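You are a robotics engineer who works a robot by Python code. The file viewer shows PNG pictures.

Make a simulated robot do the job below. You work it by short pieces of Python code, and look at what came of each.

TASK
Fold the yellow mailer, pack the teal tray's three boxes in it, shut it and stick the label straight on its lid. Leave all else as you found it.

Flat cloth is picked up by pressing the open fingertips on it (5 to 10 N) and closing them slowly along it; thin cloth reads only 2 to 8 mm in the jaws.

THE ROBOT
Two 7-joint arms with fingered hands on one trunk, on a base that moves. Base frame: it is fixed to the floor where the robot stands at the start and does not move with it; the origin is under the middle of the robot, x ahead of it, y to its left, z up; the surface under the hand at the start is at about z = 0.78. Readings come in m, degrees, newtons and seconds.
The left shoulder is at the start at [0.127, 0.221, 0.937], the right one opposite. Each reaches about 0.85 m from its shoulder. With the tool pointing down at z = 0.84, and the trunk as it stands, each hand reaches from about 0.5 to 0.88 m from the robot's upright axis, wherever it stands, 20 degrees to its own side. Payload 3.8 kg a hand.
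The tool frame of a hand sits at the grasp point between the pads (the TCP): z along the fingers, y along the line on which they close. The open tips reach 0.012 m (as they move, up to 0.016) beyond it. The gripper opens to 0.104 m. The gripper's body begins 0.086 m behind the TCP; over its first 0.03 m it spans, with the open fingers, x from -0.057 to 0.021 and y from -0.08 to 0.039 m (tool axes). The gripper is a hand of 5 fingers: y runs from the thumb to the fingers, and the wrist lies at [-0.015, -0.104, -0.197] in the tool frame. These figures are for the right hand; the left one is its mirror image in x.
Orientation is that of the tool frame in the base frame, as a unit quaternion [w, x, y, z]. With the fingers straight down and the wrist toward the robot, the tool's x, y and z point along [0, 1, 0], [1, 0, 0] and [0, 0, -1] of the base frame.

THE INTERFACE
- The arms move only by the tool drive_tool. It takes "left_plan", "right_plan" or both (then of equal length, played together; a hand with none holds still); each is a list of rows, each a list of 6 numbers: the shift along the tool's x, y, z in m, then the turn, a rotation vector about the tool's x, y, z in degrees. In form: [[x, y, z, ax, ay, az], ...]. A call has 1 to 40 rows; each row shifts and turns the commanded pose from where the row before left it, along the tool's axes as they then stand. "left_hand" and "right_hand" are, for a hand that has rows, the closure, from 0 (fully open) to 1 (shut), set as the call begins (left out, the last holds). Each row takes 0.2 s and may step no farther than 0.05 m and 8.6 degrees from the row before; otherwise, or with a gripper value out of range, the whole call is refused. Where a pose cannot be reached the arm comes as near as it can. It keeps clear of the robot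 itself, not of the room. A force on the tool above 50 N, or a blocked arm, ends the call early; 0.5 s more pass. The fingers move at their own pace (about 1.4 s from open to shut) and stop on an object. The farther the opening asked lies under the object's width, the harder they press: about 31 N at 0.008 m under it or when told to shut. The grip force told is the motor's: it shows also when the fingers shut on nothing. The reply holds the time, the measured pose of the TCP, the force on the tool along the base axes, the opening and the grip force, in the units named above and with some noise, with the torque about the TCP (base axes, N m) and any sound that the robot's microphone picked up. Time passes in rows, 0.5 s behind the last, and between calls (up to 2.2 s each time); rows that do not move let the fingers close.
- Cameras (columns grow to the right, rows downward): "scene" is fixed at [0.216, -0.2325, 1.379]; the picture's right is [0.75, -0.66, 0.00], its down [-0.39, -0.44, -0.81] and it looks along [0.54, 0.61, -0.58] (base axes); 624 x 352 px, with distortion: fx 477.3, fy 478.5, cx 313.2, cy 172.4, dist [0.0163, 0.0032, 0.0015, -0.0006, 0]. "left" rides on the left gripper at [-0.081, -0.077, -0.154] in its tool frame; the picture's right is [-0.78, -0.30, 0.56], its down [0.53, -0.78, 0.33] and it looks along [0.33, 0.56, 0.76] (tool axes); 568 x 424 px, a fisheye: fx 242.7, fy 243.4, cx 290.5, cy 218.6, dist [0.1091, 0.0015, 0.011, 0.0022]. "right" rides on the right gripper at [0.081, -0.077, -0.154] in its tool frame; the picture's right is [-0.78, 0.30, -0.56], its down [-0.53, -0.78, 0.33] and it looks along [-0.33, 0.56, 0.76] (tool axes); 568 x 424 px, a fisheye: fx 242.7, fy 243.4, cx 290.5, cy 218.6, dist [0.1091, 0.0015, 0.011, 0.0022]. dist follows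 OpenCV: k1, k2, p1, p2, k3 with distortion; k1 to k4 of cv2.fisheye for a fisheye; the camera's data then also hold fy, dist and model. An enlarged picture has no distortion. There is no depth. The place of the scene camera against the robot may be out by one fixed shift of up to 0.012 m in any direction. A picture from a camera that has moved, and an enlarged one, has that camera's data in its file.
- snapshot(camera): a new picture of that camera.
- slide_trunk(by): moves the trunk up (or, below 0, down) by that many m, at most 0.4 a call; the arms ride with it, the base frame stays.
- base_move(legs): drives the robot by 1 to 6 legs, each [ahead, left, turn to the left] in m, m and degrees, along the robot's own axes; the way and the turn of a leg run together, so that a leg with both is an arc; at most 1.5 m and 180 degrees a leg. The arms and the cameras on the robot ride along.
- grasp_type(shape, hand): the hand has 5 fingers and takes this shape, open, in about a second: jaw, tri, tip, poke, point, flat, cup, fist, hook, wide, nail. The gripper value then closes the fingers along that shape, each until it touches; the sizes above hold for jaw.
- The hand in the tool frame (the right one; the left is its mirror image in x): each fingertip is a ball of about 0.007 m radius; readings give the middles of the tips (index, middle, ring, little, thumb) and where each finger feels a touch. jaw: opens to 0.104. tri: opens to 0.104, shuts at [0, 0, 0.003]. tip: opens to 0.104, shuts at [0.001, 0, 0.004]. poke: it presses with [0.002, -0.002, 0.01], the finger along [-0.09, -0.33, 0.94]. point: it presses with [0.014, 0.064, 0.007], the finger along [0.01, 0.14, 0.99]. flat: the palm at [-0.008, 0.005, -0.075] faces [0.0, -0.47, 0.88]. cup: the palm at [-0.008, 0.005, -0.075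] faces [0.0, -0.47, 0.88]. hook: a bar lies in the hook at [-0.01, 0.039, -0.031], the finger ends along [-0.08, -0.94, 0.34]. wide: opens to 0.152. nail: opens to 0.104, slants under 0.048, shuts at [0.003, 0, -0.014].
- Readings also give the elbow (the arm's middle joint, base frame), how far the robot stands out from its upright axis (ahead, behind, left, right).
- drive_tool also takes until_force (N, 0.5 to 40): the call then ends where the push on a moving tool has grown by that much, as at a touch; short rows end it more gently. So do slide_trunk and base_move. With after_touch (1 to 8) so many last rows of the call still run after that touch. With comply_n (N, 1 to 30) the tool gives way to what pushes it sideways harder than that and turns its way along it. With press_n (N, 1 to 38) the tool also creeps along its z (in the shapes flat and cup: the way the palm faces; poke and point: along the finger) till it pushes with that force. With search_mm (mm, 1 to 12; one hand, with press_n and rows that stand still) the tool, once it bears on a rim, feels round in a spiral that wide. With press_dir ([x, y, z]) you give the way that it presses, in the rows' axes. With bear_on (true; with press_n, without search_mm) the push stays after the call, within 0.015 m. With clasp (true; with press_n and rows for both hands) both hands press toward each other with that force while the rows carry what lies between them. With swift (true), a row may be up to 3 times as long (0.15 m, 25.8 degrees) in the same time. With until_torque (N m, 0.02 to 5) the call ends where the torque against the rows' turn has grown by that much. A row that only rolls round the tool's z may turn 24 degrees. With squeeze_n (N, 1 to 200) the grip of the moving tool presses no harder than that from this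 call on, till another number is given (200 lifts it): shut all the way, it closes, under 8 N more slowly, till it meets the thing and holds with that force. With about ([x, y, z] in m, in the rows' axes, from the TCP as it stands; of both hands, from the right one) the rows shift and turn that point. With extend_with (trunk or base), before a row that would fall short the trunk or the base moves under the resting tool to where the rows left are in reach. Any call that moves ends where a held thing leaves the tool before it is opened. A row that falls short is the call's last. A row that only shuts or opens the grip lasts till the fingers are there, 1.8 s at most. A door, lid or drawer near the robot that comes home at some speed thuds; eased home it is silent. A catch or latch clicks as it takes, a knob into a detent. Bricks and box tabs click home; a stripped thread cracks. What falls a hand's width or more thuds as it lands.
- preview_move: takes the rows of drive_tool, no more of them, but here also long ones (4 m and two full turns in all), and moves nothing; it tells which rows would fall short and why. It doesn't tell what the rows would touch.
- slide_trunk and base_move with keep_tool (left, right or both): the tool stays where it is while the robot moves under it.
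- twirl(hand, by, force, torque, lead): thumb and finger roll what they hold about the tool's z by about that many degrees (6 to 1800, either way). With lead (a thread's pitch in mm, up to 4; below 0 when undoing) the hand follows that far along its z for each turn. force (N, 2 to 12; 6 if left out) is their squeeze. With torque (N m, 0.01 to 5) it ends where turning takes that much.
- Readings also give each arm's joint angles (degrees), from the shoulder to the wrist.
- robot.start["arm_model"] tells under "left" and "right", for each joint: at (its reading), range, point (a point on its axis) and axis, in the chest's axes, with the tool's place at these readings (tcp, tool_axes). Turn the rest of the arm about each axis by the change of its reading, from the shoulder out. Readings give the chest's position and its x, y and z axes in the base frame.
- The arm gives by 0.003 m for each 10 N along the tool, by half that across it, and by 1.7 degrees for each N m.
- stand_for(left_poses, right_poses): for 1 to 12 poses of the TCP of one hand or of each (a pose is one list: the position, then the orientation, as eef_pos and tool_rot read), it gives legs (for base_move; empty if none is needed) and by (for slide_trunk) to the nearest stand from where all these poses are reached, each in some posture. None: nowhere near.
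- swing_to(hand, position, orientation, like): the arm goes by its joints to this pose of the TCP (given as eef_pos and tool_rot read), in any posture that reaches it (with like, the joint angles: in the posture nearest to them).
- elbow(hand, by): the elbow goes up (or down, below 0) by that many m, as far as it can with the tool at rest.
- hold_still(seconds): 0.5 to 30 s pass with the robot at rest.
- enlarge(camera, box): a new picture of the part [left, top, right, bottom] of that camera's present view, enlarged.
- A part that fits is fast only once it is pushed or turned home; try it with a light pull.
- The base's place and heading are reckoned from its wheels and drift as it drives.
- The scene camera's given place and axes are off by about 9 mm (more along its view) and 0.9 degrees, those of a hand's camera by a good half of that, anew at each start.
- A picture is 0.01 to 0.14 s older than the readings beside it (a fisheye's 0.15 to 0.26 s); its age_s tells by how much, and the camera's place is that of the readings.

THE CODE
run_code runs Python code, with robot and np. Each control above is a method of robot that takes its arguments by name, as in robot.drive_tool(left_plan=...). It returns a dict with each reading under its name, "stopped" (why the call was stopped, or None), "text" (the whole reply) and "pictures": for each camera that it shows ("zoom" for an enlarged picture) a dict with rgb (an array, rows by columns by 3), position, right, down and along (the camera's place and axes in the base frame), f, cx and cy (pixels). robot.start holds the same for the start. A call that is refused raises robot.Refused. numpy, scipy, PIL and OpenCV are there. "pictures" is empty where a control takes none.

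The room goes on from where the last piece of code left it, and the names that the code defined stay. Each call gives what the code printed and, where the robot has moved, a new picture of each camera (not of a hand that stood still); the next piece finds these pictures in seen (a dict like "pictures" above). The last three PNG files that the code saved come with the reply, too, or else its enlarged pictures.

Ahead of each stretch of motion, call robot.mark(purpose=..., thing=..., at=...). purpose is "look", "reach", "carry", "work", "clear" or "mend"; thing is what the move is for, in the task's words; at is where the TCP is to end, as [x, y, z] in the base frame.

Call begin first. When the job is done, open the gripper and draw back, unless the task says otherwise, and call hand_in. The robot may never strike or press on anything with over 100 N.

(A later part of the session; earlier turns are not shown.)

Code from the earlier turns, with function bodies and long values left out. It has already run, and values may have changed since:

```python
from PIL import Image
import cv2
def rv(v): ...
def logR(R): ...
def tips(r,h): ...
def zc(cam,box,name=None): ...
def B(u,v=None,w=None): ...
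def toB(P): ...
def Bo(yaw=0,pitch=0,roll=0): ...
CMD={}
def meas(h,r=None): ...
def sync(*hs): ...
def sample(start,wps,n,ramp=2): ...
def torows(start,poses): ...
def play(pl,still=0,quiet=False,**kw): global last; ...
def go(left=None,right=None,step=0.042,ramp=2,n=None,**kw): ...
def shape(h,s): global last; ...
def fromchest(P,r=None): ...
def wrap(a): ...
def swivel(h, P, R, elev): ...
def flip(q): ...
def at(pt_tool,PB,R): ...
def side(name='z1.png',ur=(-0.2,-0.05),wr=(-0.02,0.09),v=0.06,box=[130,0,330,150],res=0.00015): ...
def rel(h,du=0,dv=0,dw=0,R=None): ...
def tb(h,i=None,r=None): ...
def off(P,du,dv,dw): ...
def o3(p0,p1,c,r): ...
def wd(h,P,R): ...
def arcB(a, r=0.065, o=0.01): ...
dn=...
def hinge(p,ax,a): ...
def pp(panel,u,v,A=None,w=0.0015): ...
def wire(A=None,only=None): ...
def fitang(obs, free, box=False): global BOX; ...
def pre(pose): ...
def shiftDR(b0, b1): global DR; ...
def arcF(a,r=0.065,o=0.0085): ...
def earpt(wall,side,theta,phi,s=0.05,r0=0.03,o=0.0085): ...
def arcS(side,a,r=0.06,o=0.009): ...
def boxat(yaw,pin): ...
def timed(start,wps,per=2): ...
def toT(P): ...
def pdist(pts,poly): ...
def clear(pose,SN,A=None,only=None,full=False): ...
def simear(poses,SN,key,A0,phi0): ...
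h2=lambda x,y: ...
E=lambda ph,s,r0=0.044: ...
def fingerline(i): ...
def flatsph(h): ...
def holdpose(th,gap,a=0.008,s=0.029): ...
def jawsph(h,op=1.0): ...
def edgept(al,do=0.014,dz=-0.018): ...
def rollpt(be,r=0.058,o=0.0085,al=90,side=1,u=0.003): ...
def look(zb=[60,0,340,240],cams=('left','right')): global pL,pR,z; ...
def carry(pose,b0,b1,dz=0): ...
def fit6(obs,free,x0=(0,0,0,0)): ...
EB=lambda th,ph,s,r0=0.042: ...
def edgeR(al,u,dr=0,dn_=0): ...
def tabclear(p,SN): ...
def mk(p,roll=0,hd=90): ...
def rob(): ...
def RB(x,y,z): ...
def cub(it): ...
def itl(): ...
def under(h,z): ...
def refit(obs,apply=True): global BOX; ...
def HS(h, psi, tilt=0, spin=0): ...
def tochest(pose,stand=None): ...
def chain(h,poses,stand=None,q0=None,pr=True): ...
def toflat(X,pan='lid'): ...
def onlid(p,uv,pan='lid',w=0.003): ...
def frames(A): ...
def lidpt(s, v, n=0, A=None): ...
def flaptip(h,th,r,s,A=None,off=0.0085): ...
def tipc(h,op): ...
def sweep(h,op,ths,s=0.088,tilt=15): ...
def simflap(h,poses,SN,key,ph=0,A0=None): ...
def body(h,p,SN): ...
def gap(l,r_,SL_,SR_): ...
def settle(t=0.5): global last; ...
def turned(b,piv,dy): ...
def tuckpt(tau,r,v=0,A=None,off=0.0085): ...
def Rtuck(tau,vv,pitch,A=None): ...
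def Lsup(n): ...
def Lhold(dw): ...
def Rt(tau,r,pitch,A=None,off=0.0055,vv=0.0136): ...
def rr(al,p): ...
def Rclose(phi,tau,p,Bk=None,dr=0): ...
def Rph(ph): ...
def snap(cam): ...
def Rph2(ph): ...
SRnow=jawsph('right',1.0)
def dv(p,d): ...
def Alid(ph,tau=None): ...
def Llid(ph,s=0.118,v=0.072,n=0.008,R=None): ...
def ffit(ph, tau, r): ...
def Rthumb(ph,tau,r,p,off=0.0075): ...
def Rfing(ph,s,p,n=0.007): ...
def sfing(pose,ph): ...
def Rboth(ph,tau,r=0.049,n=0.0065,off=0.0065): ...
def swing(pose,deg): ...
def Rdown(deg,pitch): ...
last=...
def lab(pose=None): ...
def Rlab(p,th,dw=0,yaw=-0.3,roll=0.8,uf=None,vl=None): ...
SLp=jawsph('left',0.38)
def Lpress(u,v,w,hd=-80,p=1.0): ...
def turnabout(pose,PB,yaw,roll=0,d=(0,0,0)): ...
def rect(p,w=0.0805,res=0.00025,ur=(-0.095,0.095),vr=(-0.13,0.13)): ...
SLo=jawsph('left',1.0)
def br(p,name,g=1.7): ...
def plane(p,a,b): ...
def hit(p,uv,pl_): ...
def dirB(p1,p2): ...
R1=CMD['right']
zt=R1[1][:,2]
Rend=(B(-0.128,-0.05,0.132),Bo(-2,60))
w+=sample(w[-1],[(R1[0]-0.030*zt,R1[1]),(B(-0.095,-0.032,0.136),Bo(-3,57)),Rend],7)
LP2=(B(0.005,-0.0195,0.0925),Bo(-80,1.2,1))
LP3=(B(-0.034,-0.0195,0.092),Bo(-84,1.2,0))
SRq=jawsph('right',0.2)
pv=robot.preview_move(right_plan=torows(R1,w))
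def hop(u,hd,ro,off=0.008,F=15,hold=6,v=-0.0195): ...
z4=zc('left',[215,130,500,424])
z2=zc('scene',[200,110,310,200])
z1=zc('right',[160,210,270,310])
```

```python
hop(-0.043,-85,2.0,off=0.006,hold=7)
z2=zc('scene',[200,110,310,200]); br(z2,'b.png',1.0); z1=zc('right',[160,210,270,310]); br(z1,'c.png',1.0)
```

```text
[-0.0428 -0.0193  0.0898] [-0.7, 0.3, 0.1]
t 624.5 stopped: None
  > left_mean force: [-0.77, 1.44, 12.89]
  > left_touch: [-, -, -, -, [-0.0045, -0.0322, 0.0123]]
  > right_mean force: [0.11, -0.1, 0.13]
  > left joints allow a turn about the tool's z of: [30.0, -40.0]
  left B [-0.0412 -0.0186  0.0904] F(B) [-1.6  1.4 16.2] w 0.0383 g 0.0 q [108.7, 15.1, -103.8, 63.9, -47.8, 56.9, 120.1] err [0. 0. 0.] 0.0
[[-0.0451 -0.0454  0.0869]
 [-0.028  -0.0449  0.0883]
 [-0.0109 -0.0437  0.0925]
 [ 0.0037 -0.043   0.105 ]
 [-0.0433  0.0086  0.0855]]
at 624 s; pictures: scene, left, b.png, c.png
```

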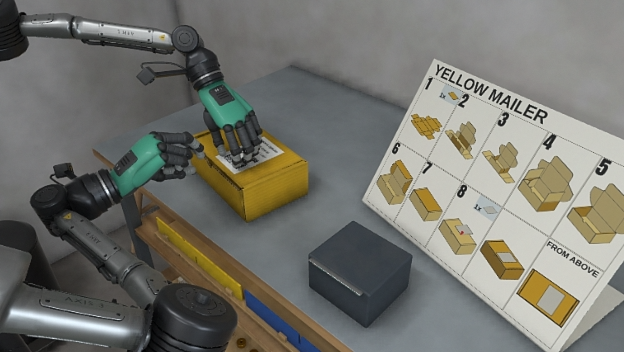

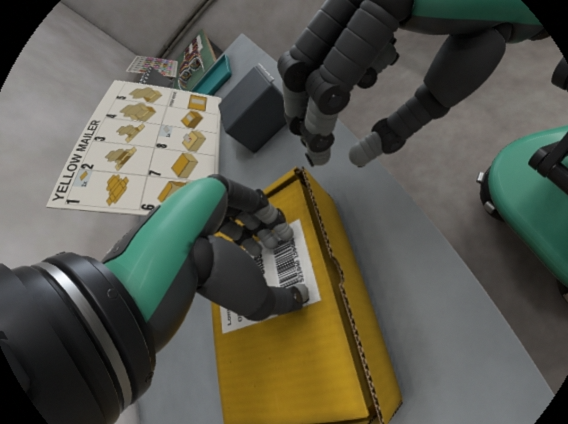

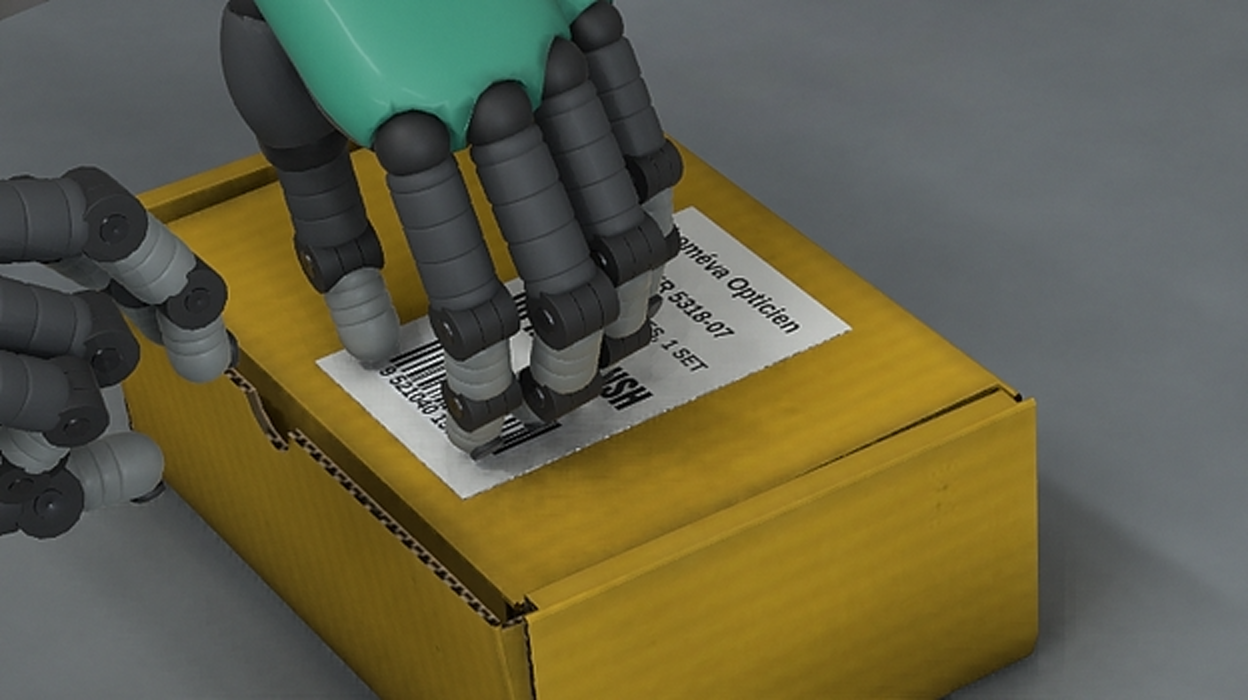

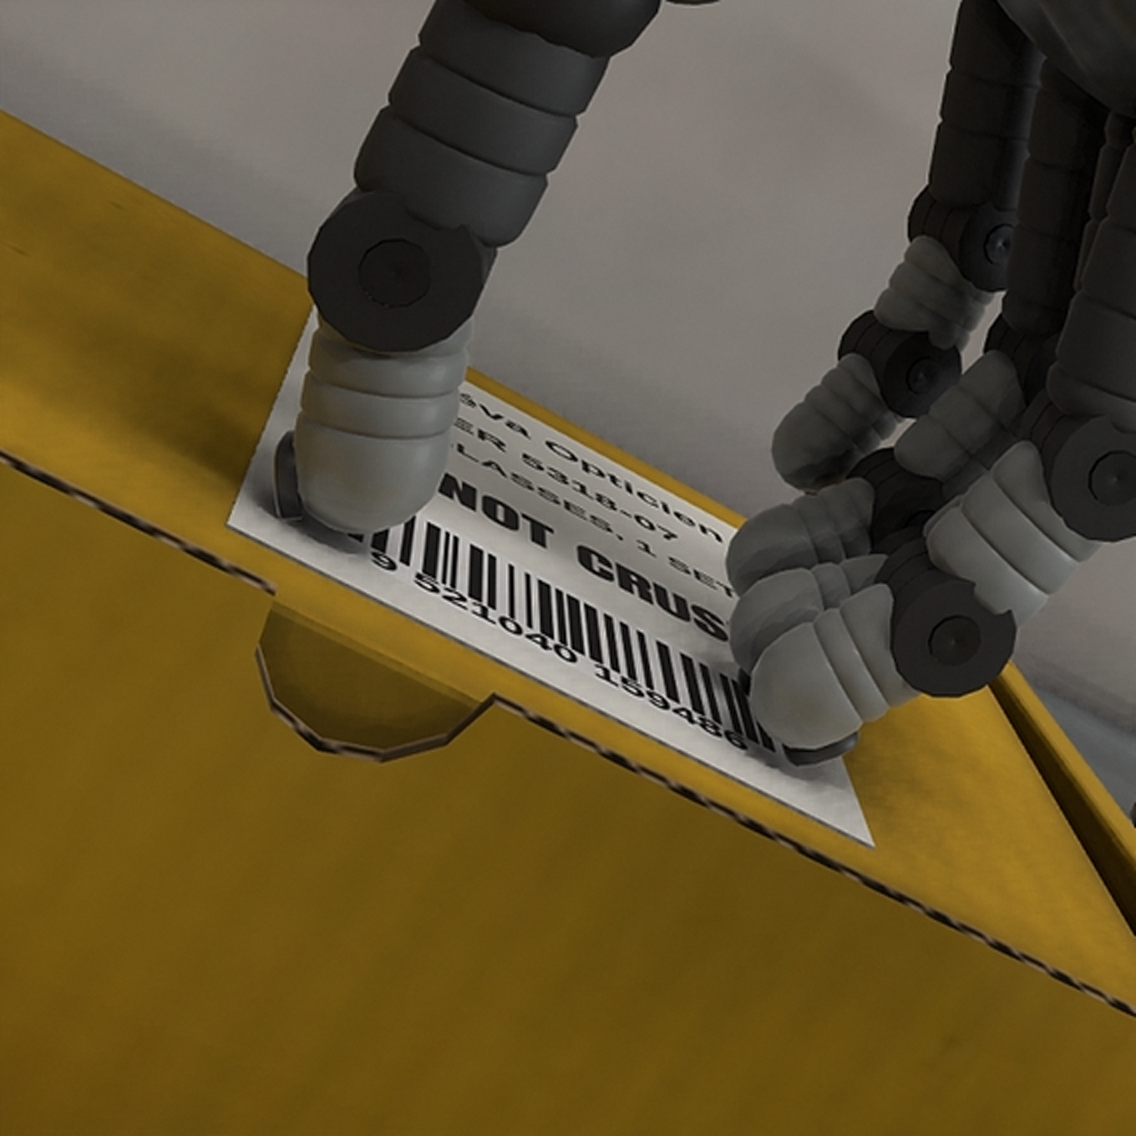

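```python
sync('left','right'); a=CMD['left']
up=[dv(a,(0,0,0.007)),dv(a,(0,0,0.017)),dv(a,(0,0.003,0.032))]
Lend=(B(-0.01,0.13,0.215),Bo(-80,18)); Rend=(B(-0.15,-0.035,0.17),Bo(-2,62))
lw=sample(up[-1],[(B(-0.035,0.02,0.165),Bo(-84,6)),(B(-0.02,0.08,0.2),Bo(-82,13)),Lend],9,ramp=1); rw=sample(CMD['right'],[Rend],9)
print([gap(l,r_,SLo,SRnow) for l,r_ in zip(lw,rw)])
pv=robot.preview_move(left_plan=torows(a,up+lw),right_plan=torows(CMD['right'],[CMD['right']]*3+rw)); print(pv['text'].split('\n')[0])
if 'every row is in reach' in pv['text']:
    robot.mark(purpose='clear',thing='yellow mailer',at=[float(x) for x in Lend[0]])
    play({'left':up},quiet=True)
    r=play({'left':lw,'right':rw},left_hand=0,right_hand=0,still=2)
    z4=zc('left',[200,130,460,390]); Image.fromarray(np.clip(rect(z4,w=0.080)*1.4,0,255).astype(np.uint8)).save('a.png')
    z2=zc('scene',[175,105,320,232]); br(z2,'b.png',1.0); br(z4,'c.png',1.2)
```

```text
[0.038, 0.046, 0.054, 0.064, 0.078, 0.094, 0.112, 0.13, 0.139]
every row is in reach
t 628.6 stopped: None
  > left_mean force: [-0.31, 0.11, 0.08]
  > right_mean force: [-0.11, 0.05, 0.23]
  > left joints allow a turn about the tool's z of: [10.0, -50.0]
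  > right joints allow a turn about the tool's z of: [80.0, -30.0]
  left B [-0.0096  0.1286  0.2036] F(B) [ 0.8 -0.6 -0.4] w 0.0982 g 0.1 q [108.5, 27.6, -91.3, 48.1, -34.7, 76.6, 105.9] err [  0.4  -1.4 -11.4] 0.4
  right B [-0.1501 -0.0347  0.1691] F(B) [-0.1  0.7 -0.3] w 0.0976 g 0.0 q [51.5, 30.1, -78.2, 133.6, -55.9, -101.3, 71.6] err [-0.1  0.3 -0.9] 0.6
at 630 s; pictures: scene, right, left, a.png, b.png, c.png
```

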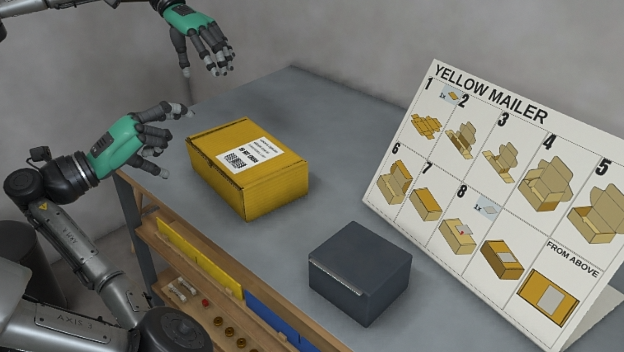

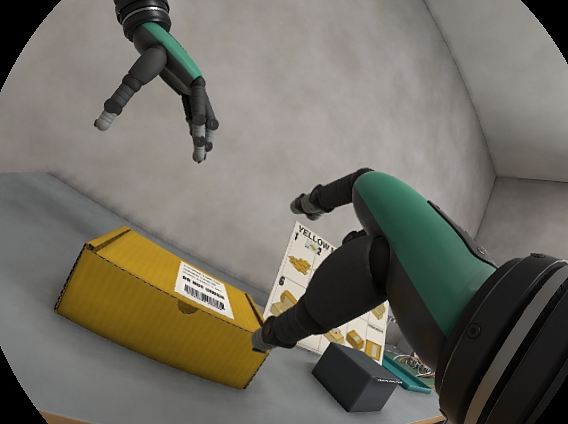

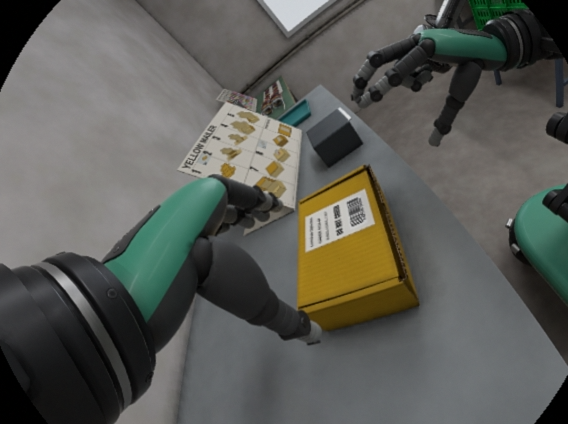

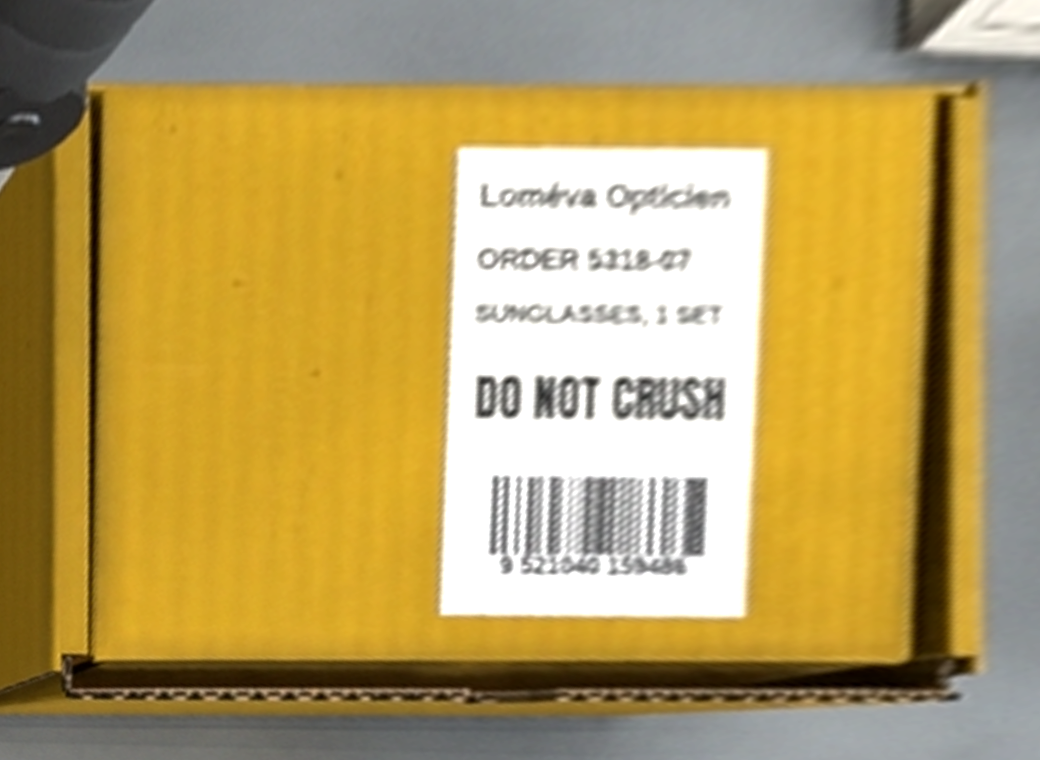

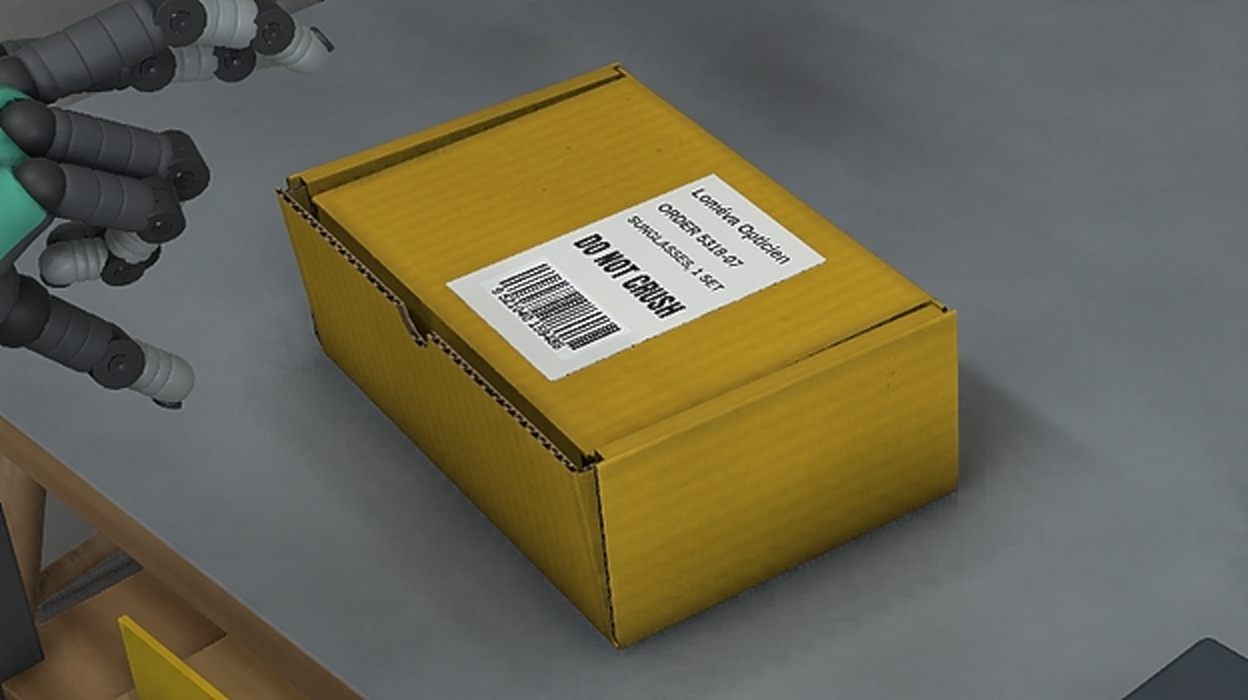

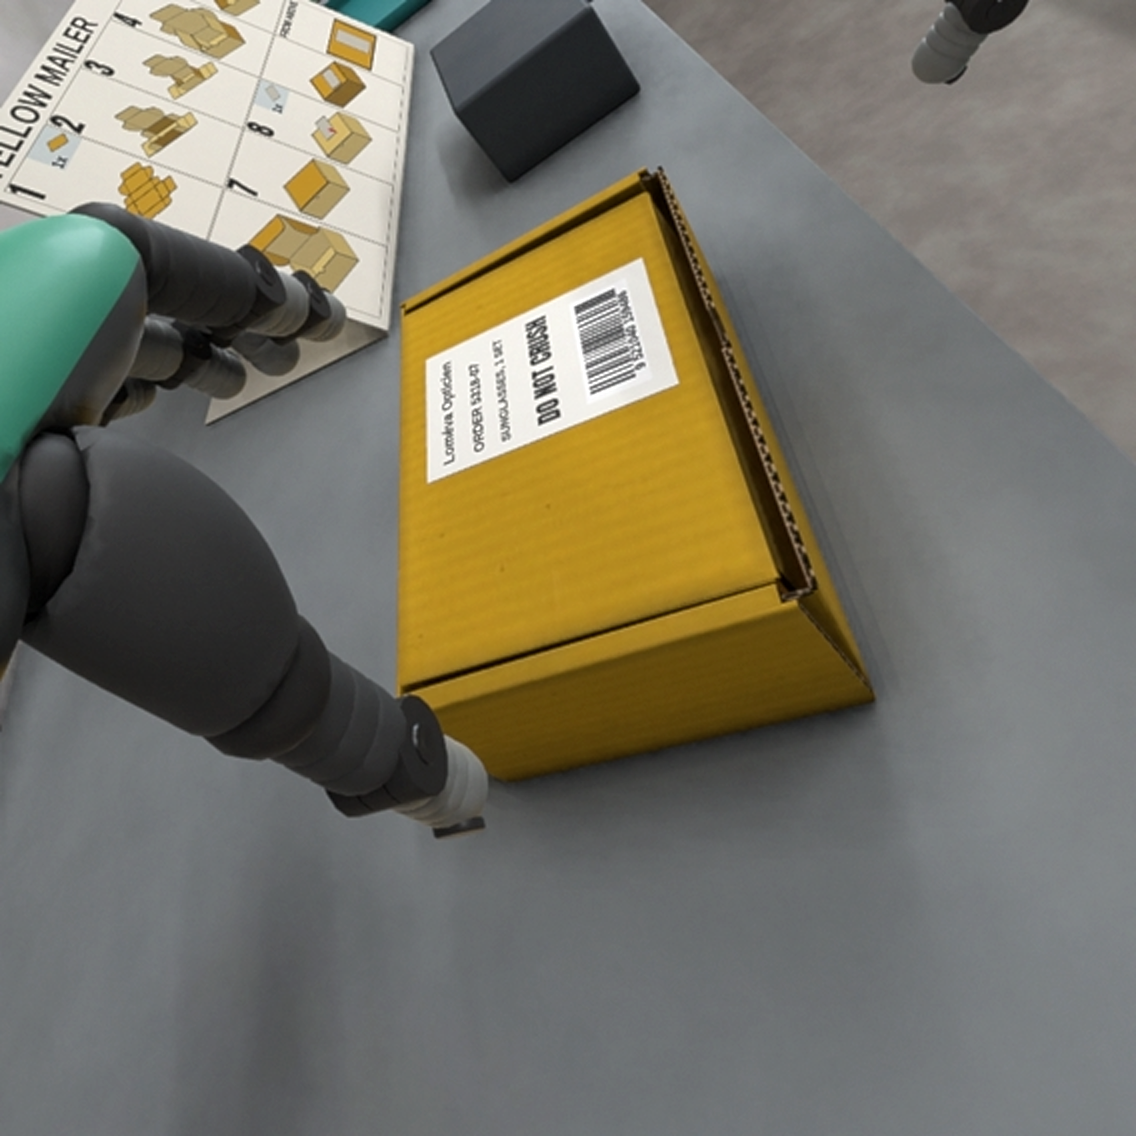

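```python
before=robot.snapshot(camera='scene')['pictures']['scene']['rgb']
settle(4)
now=robot.snapshot(camera='scene')['pictures']['scene']['rgb']; st=robot.start['pictures']['scene']['rgb']
print('box region change',np.abs(now[115:225,195:315].astype(int)-before[115:225,195:315]).mean())
Image.fromarray(cv2.resize(np.vstack([st,now]),None,fx=1.6,fy=1.6,interpolation=cv2.INTER_CUBIC)).save('a.png')
zt_=zc('left',[205,70,375,180]); br(zt_,'b.png',1.2)
z2=zc('scene',[175,105,320,232]); R_=rect(z2,w=0.080); Image.fromarray(R_).save('c.png')
m=(R_.min(2)>150).astype(np.uint8); m=cv2.morphologyEx(m,cv2.MORPH_CLOSE,np.ones((25,25),np.uint8))
c=max(cv2.findContours(m,cv2.RETR_EXTERNAL,cv2.CHAIN_APPROX_NONE)[0],key=cv2.contourArea); print(cv2.minAreaRect(c))
```

```text
box region change 0.8664646464646465
((610.401123046875, 387.4779052734375), (474.49554443359375, 304.666015625), 88.593017578125)
at 639 s; pictures: scene, a.png, b.png, c.png
```

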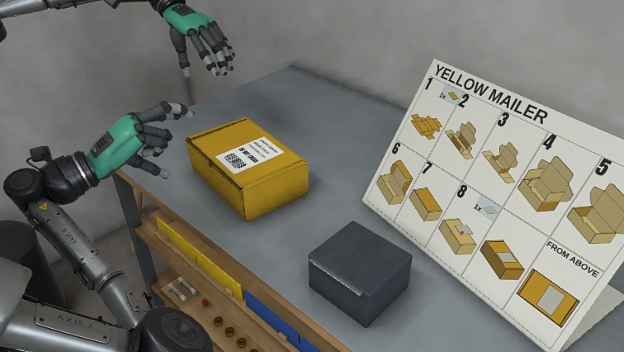

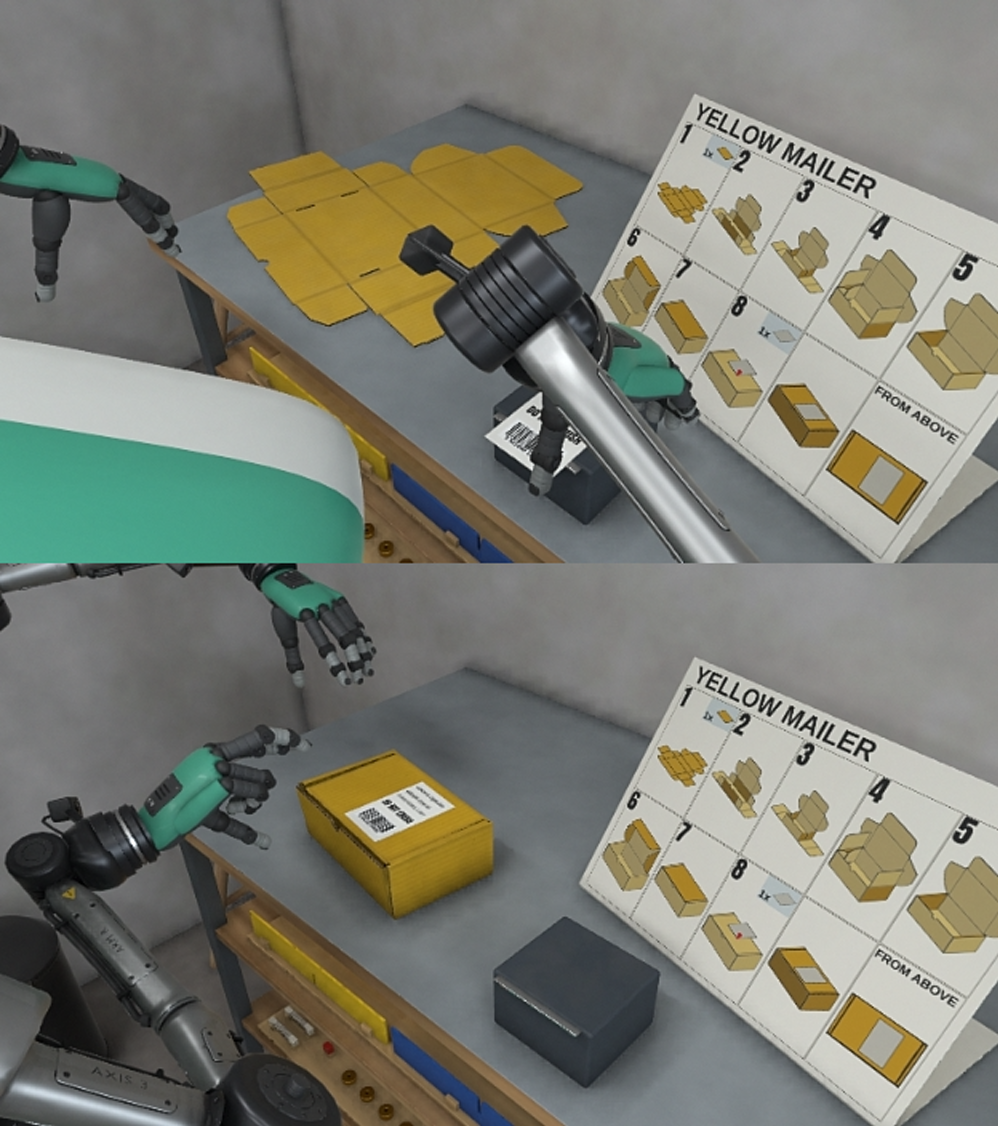

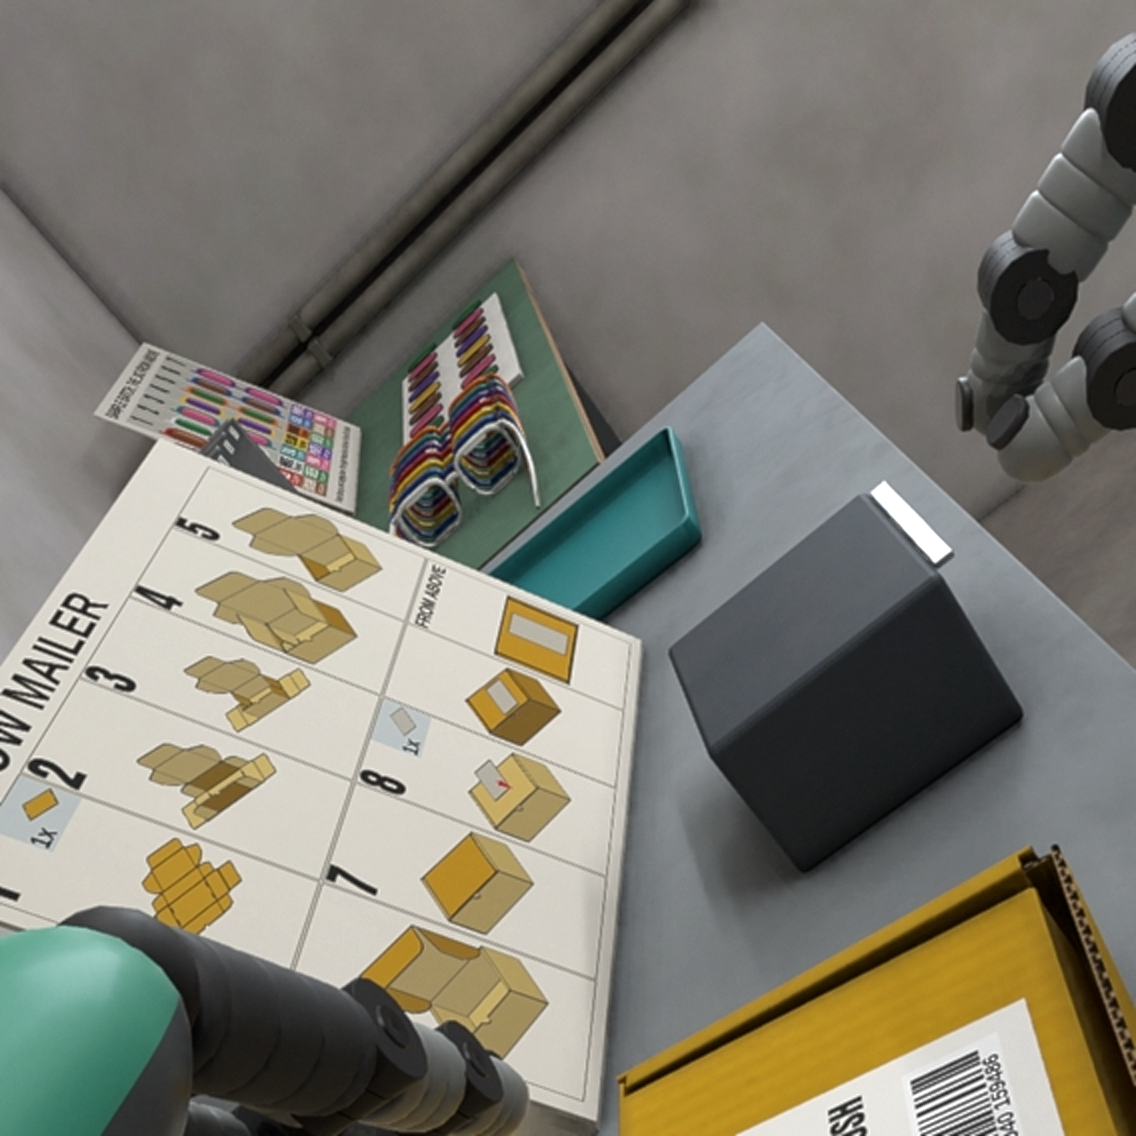

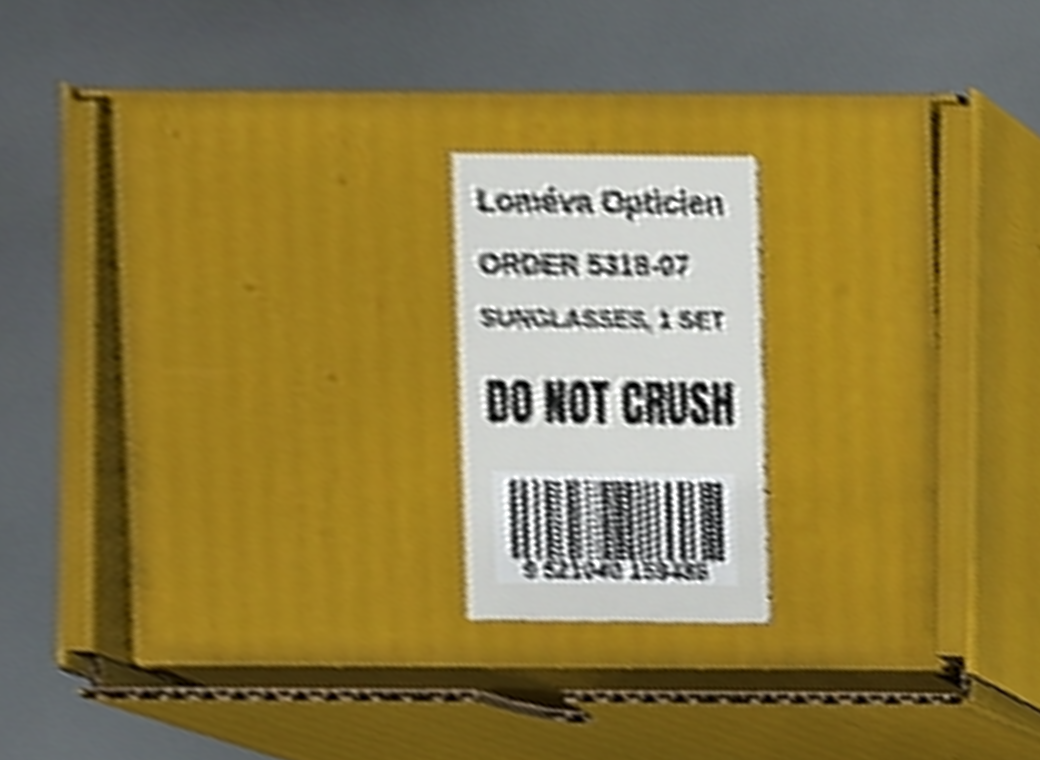

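Request:
hand_in()

```text
Handed in.
```

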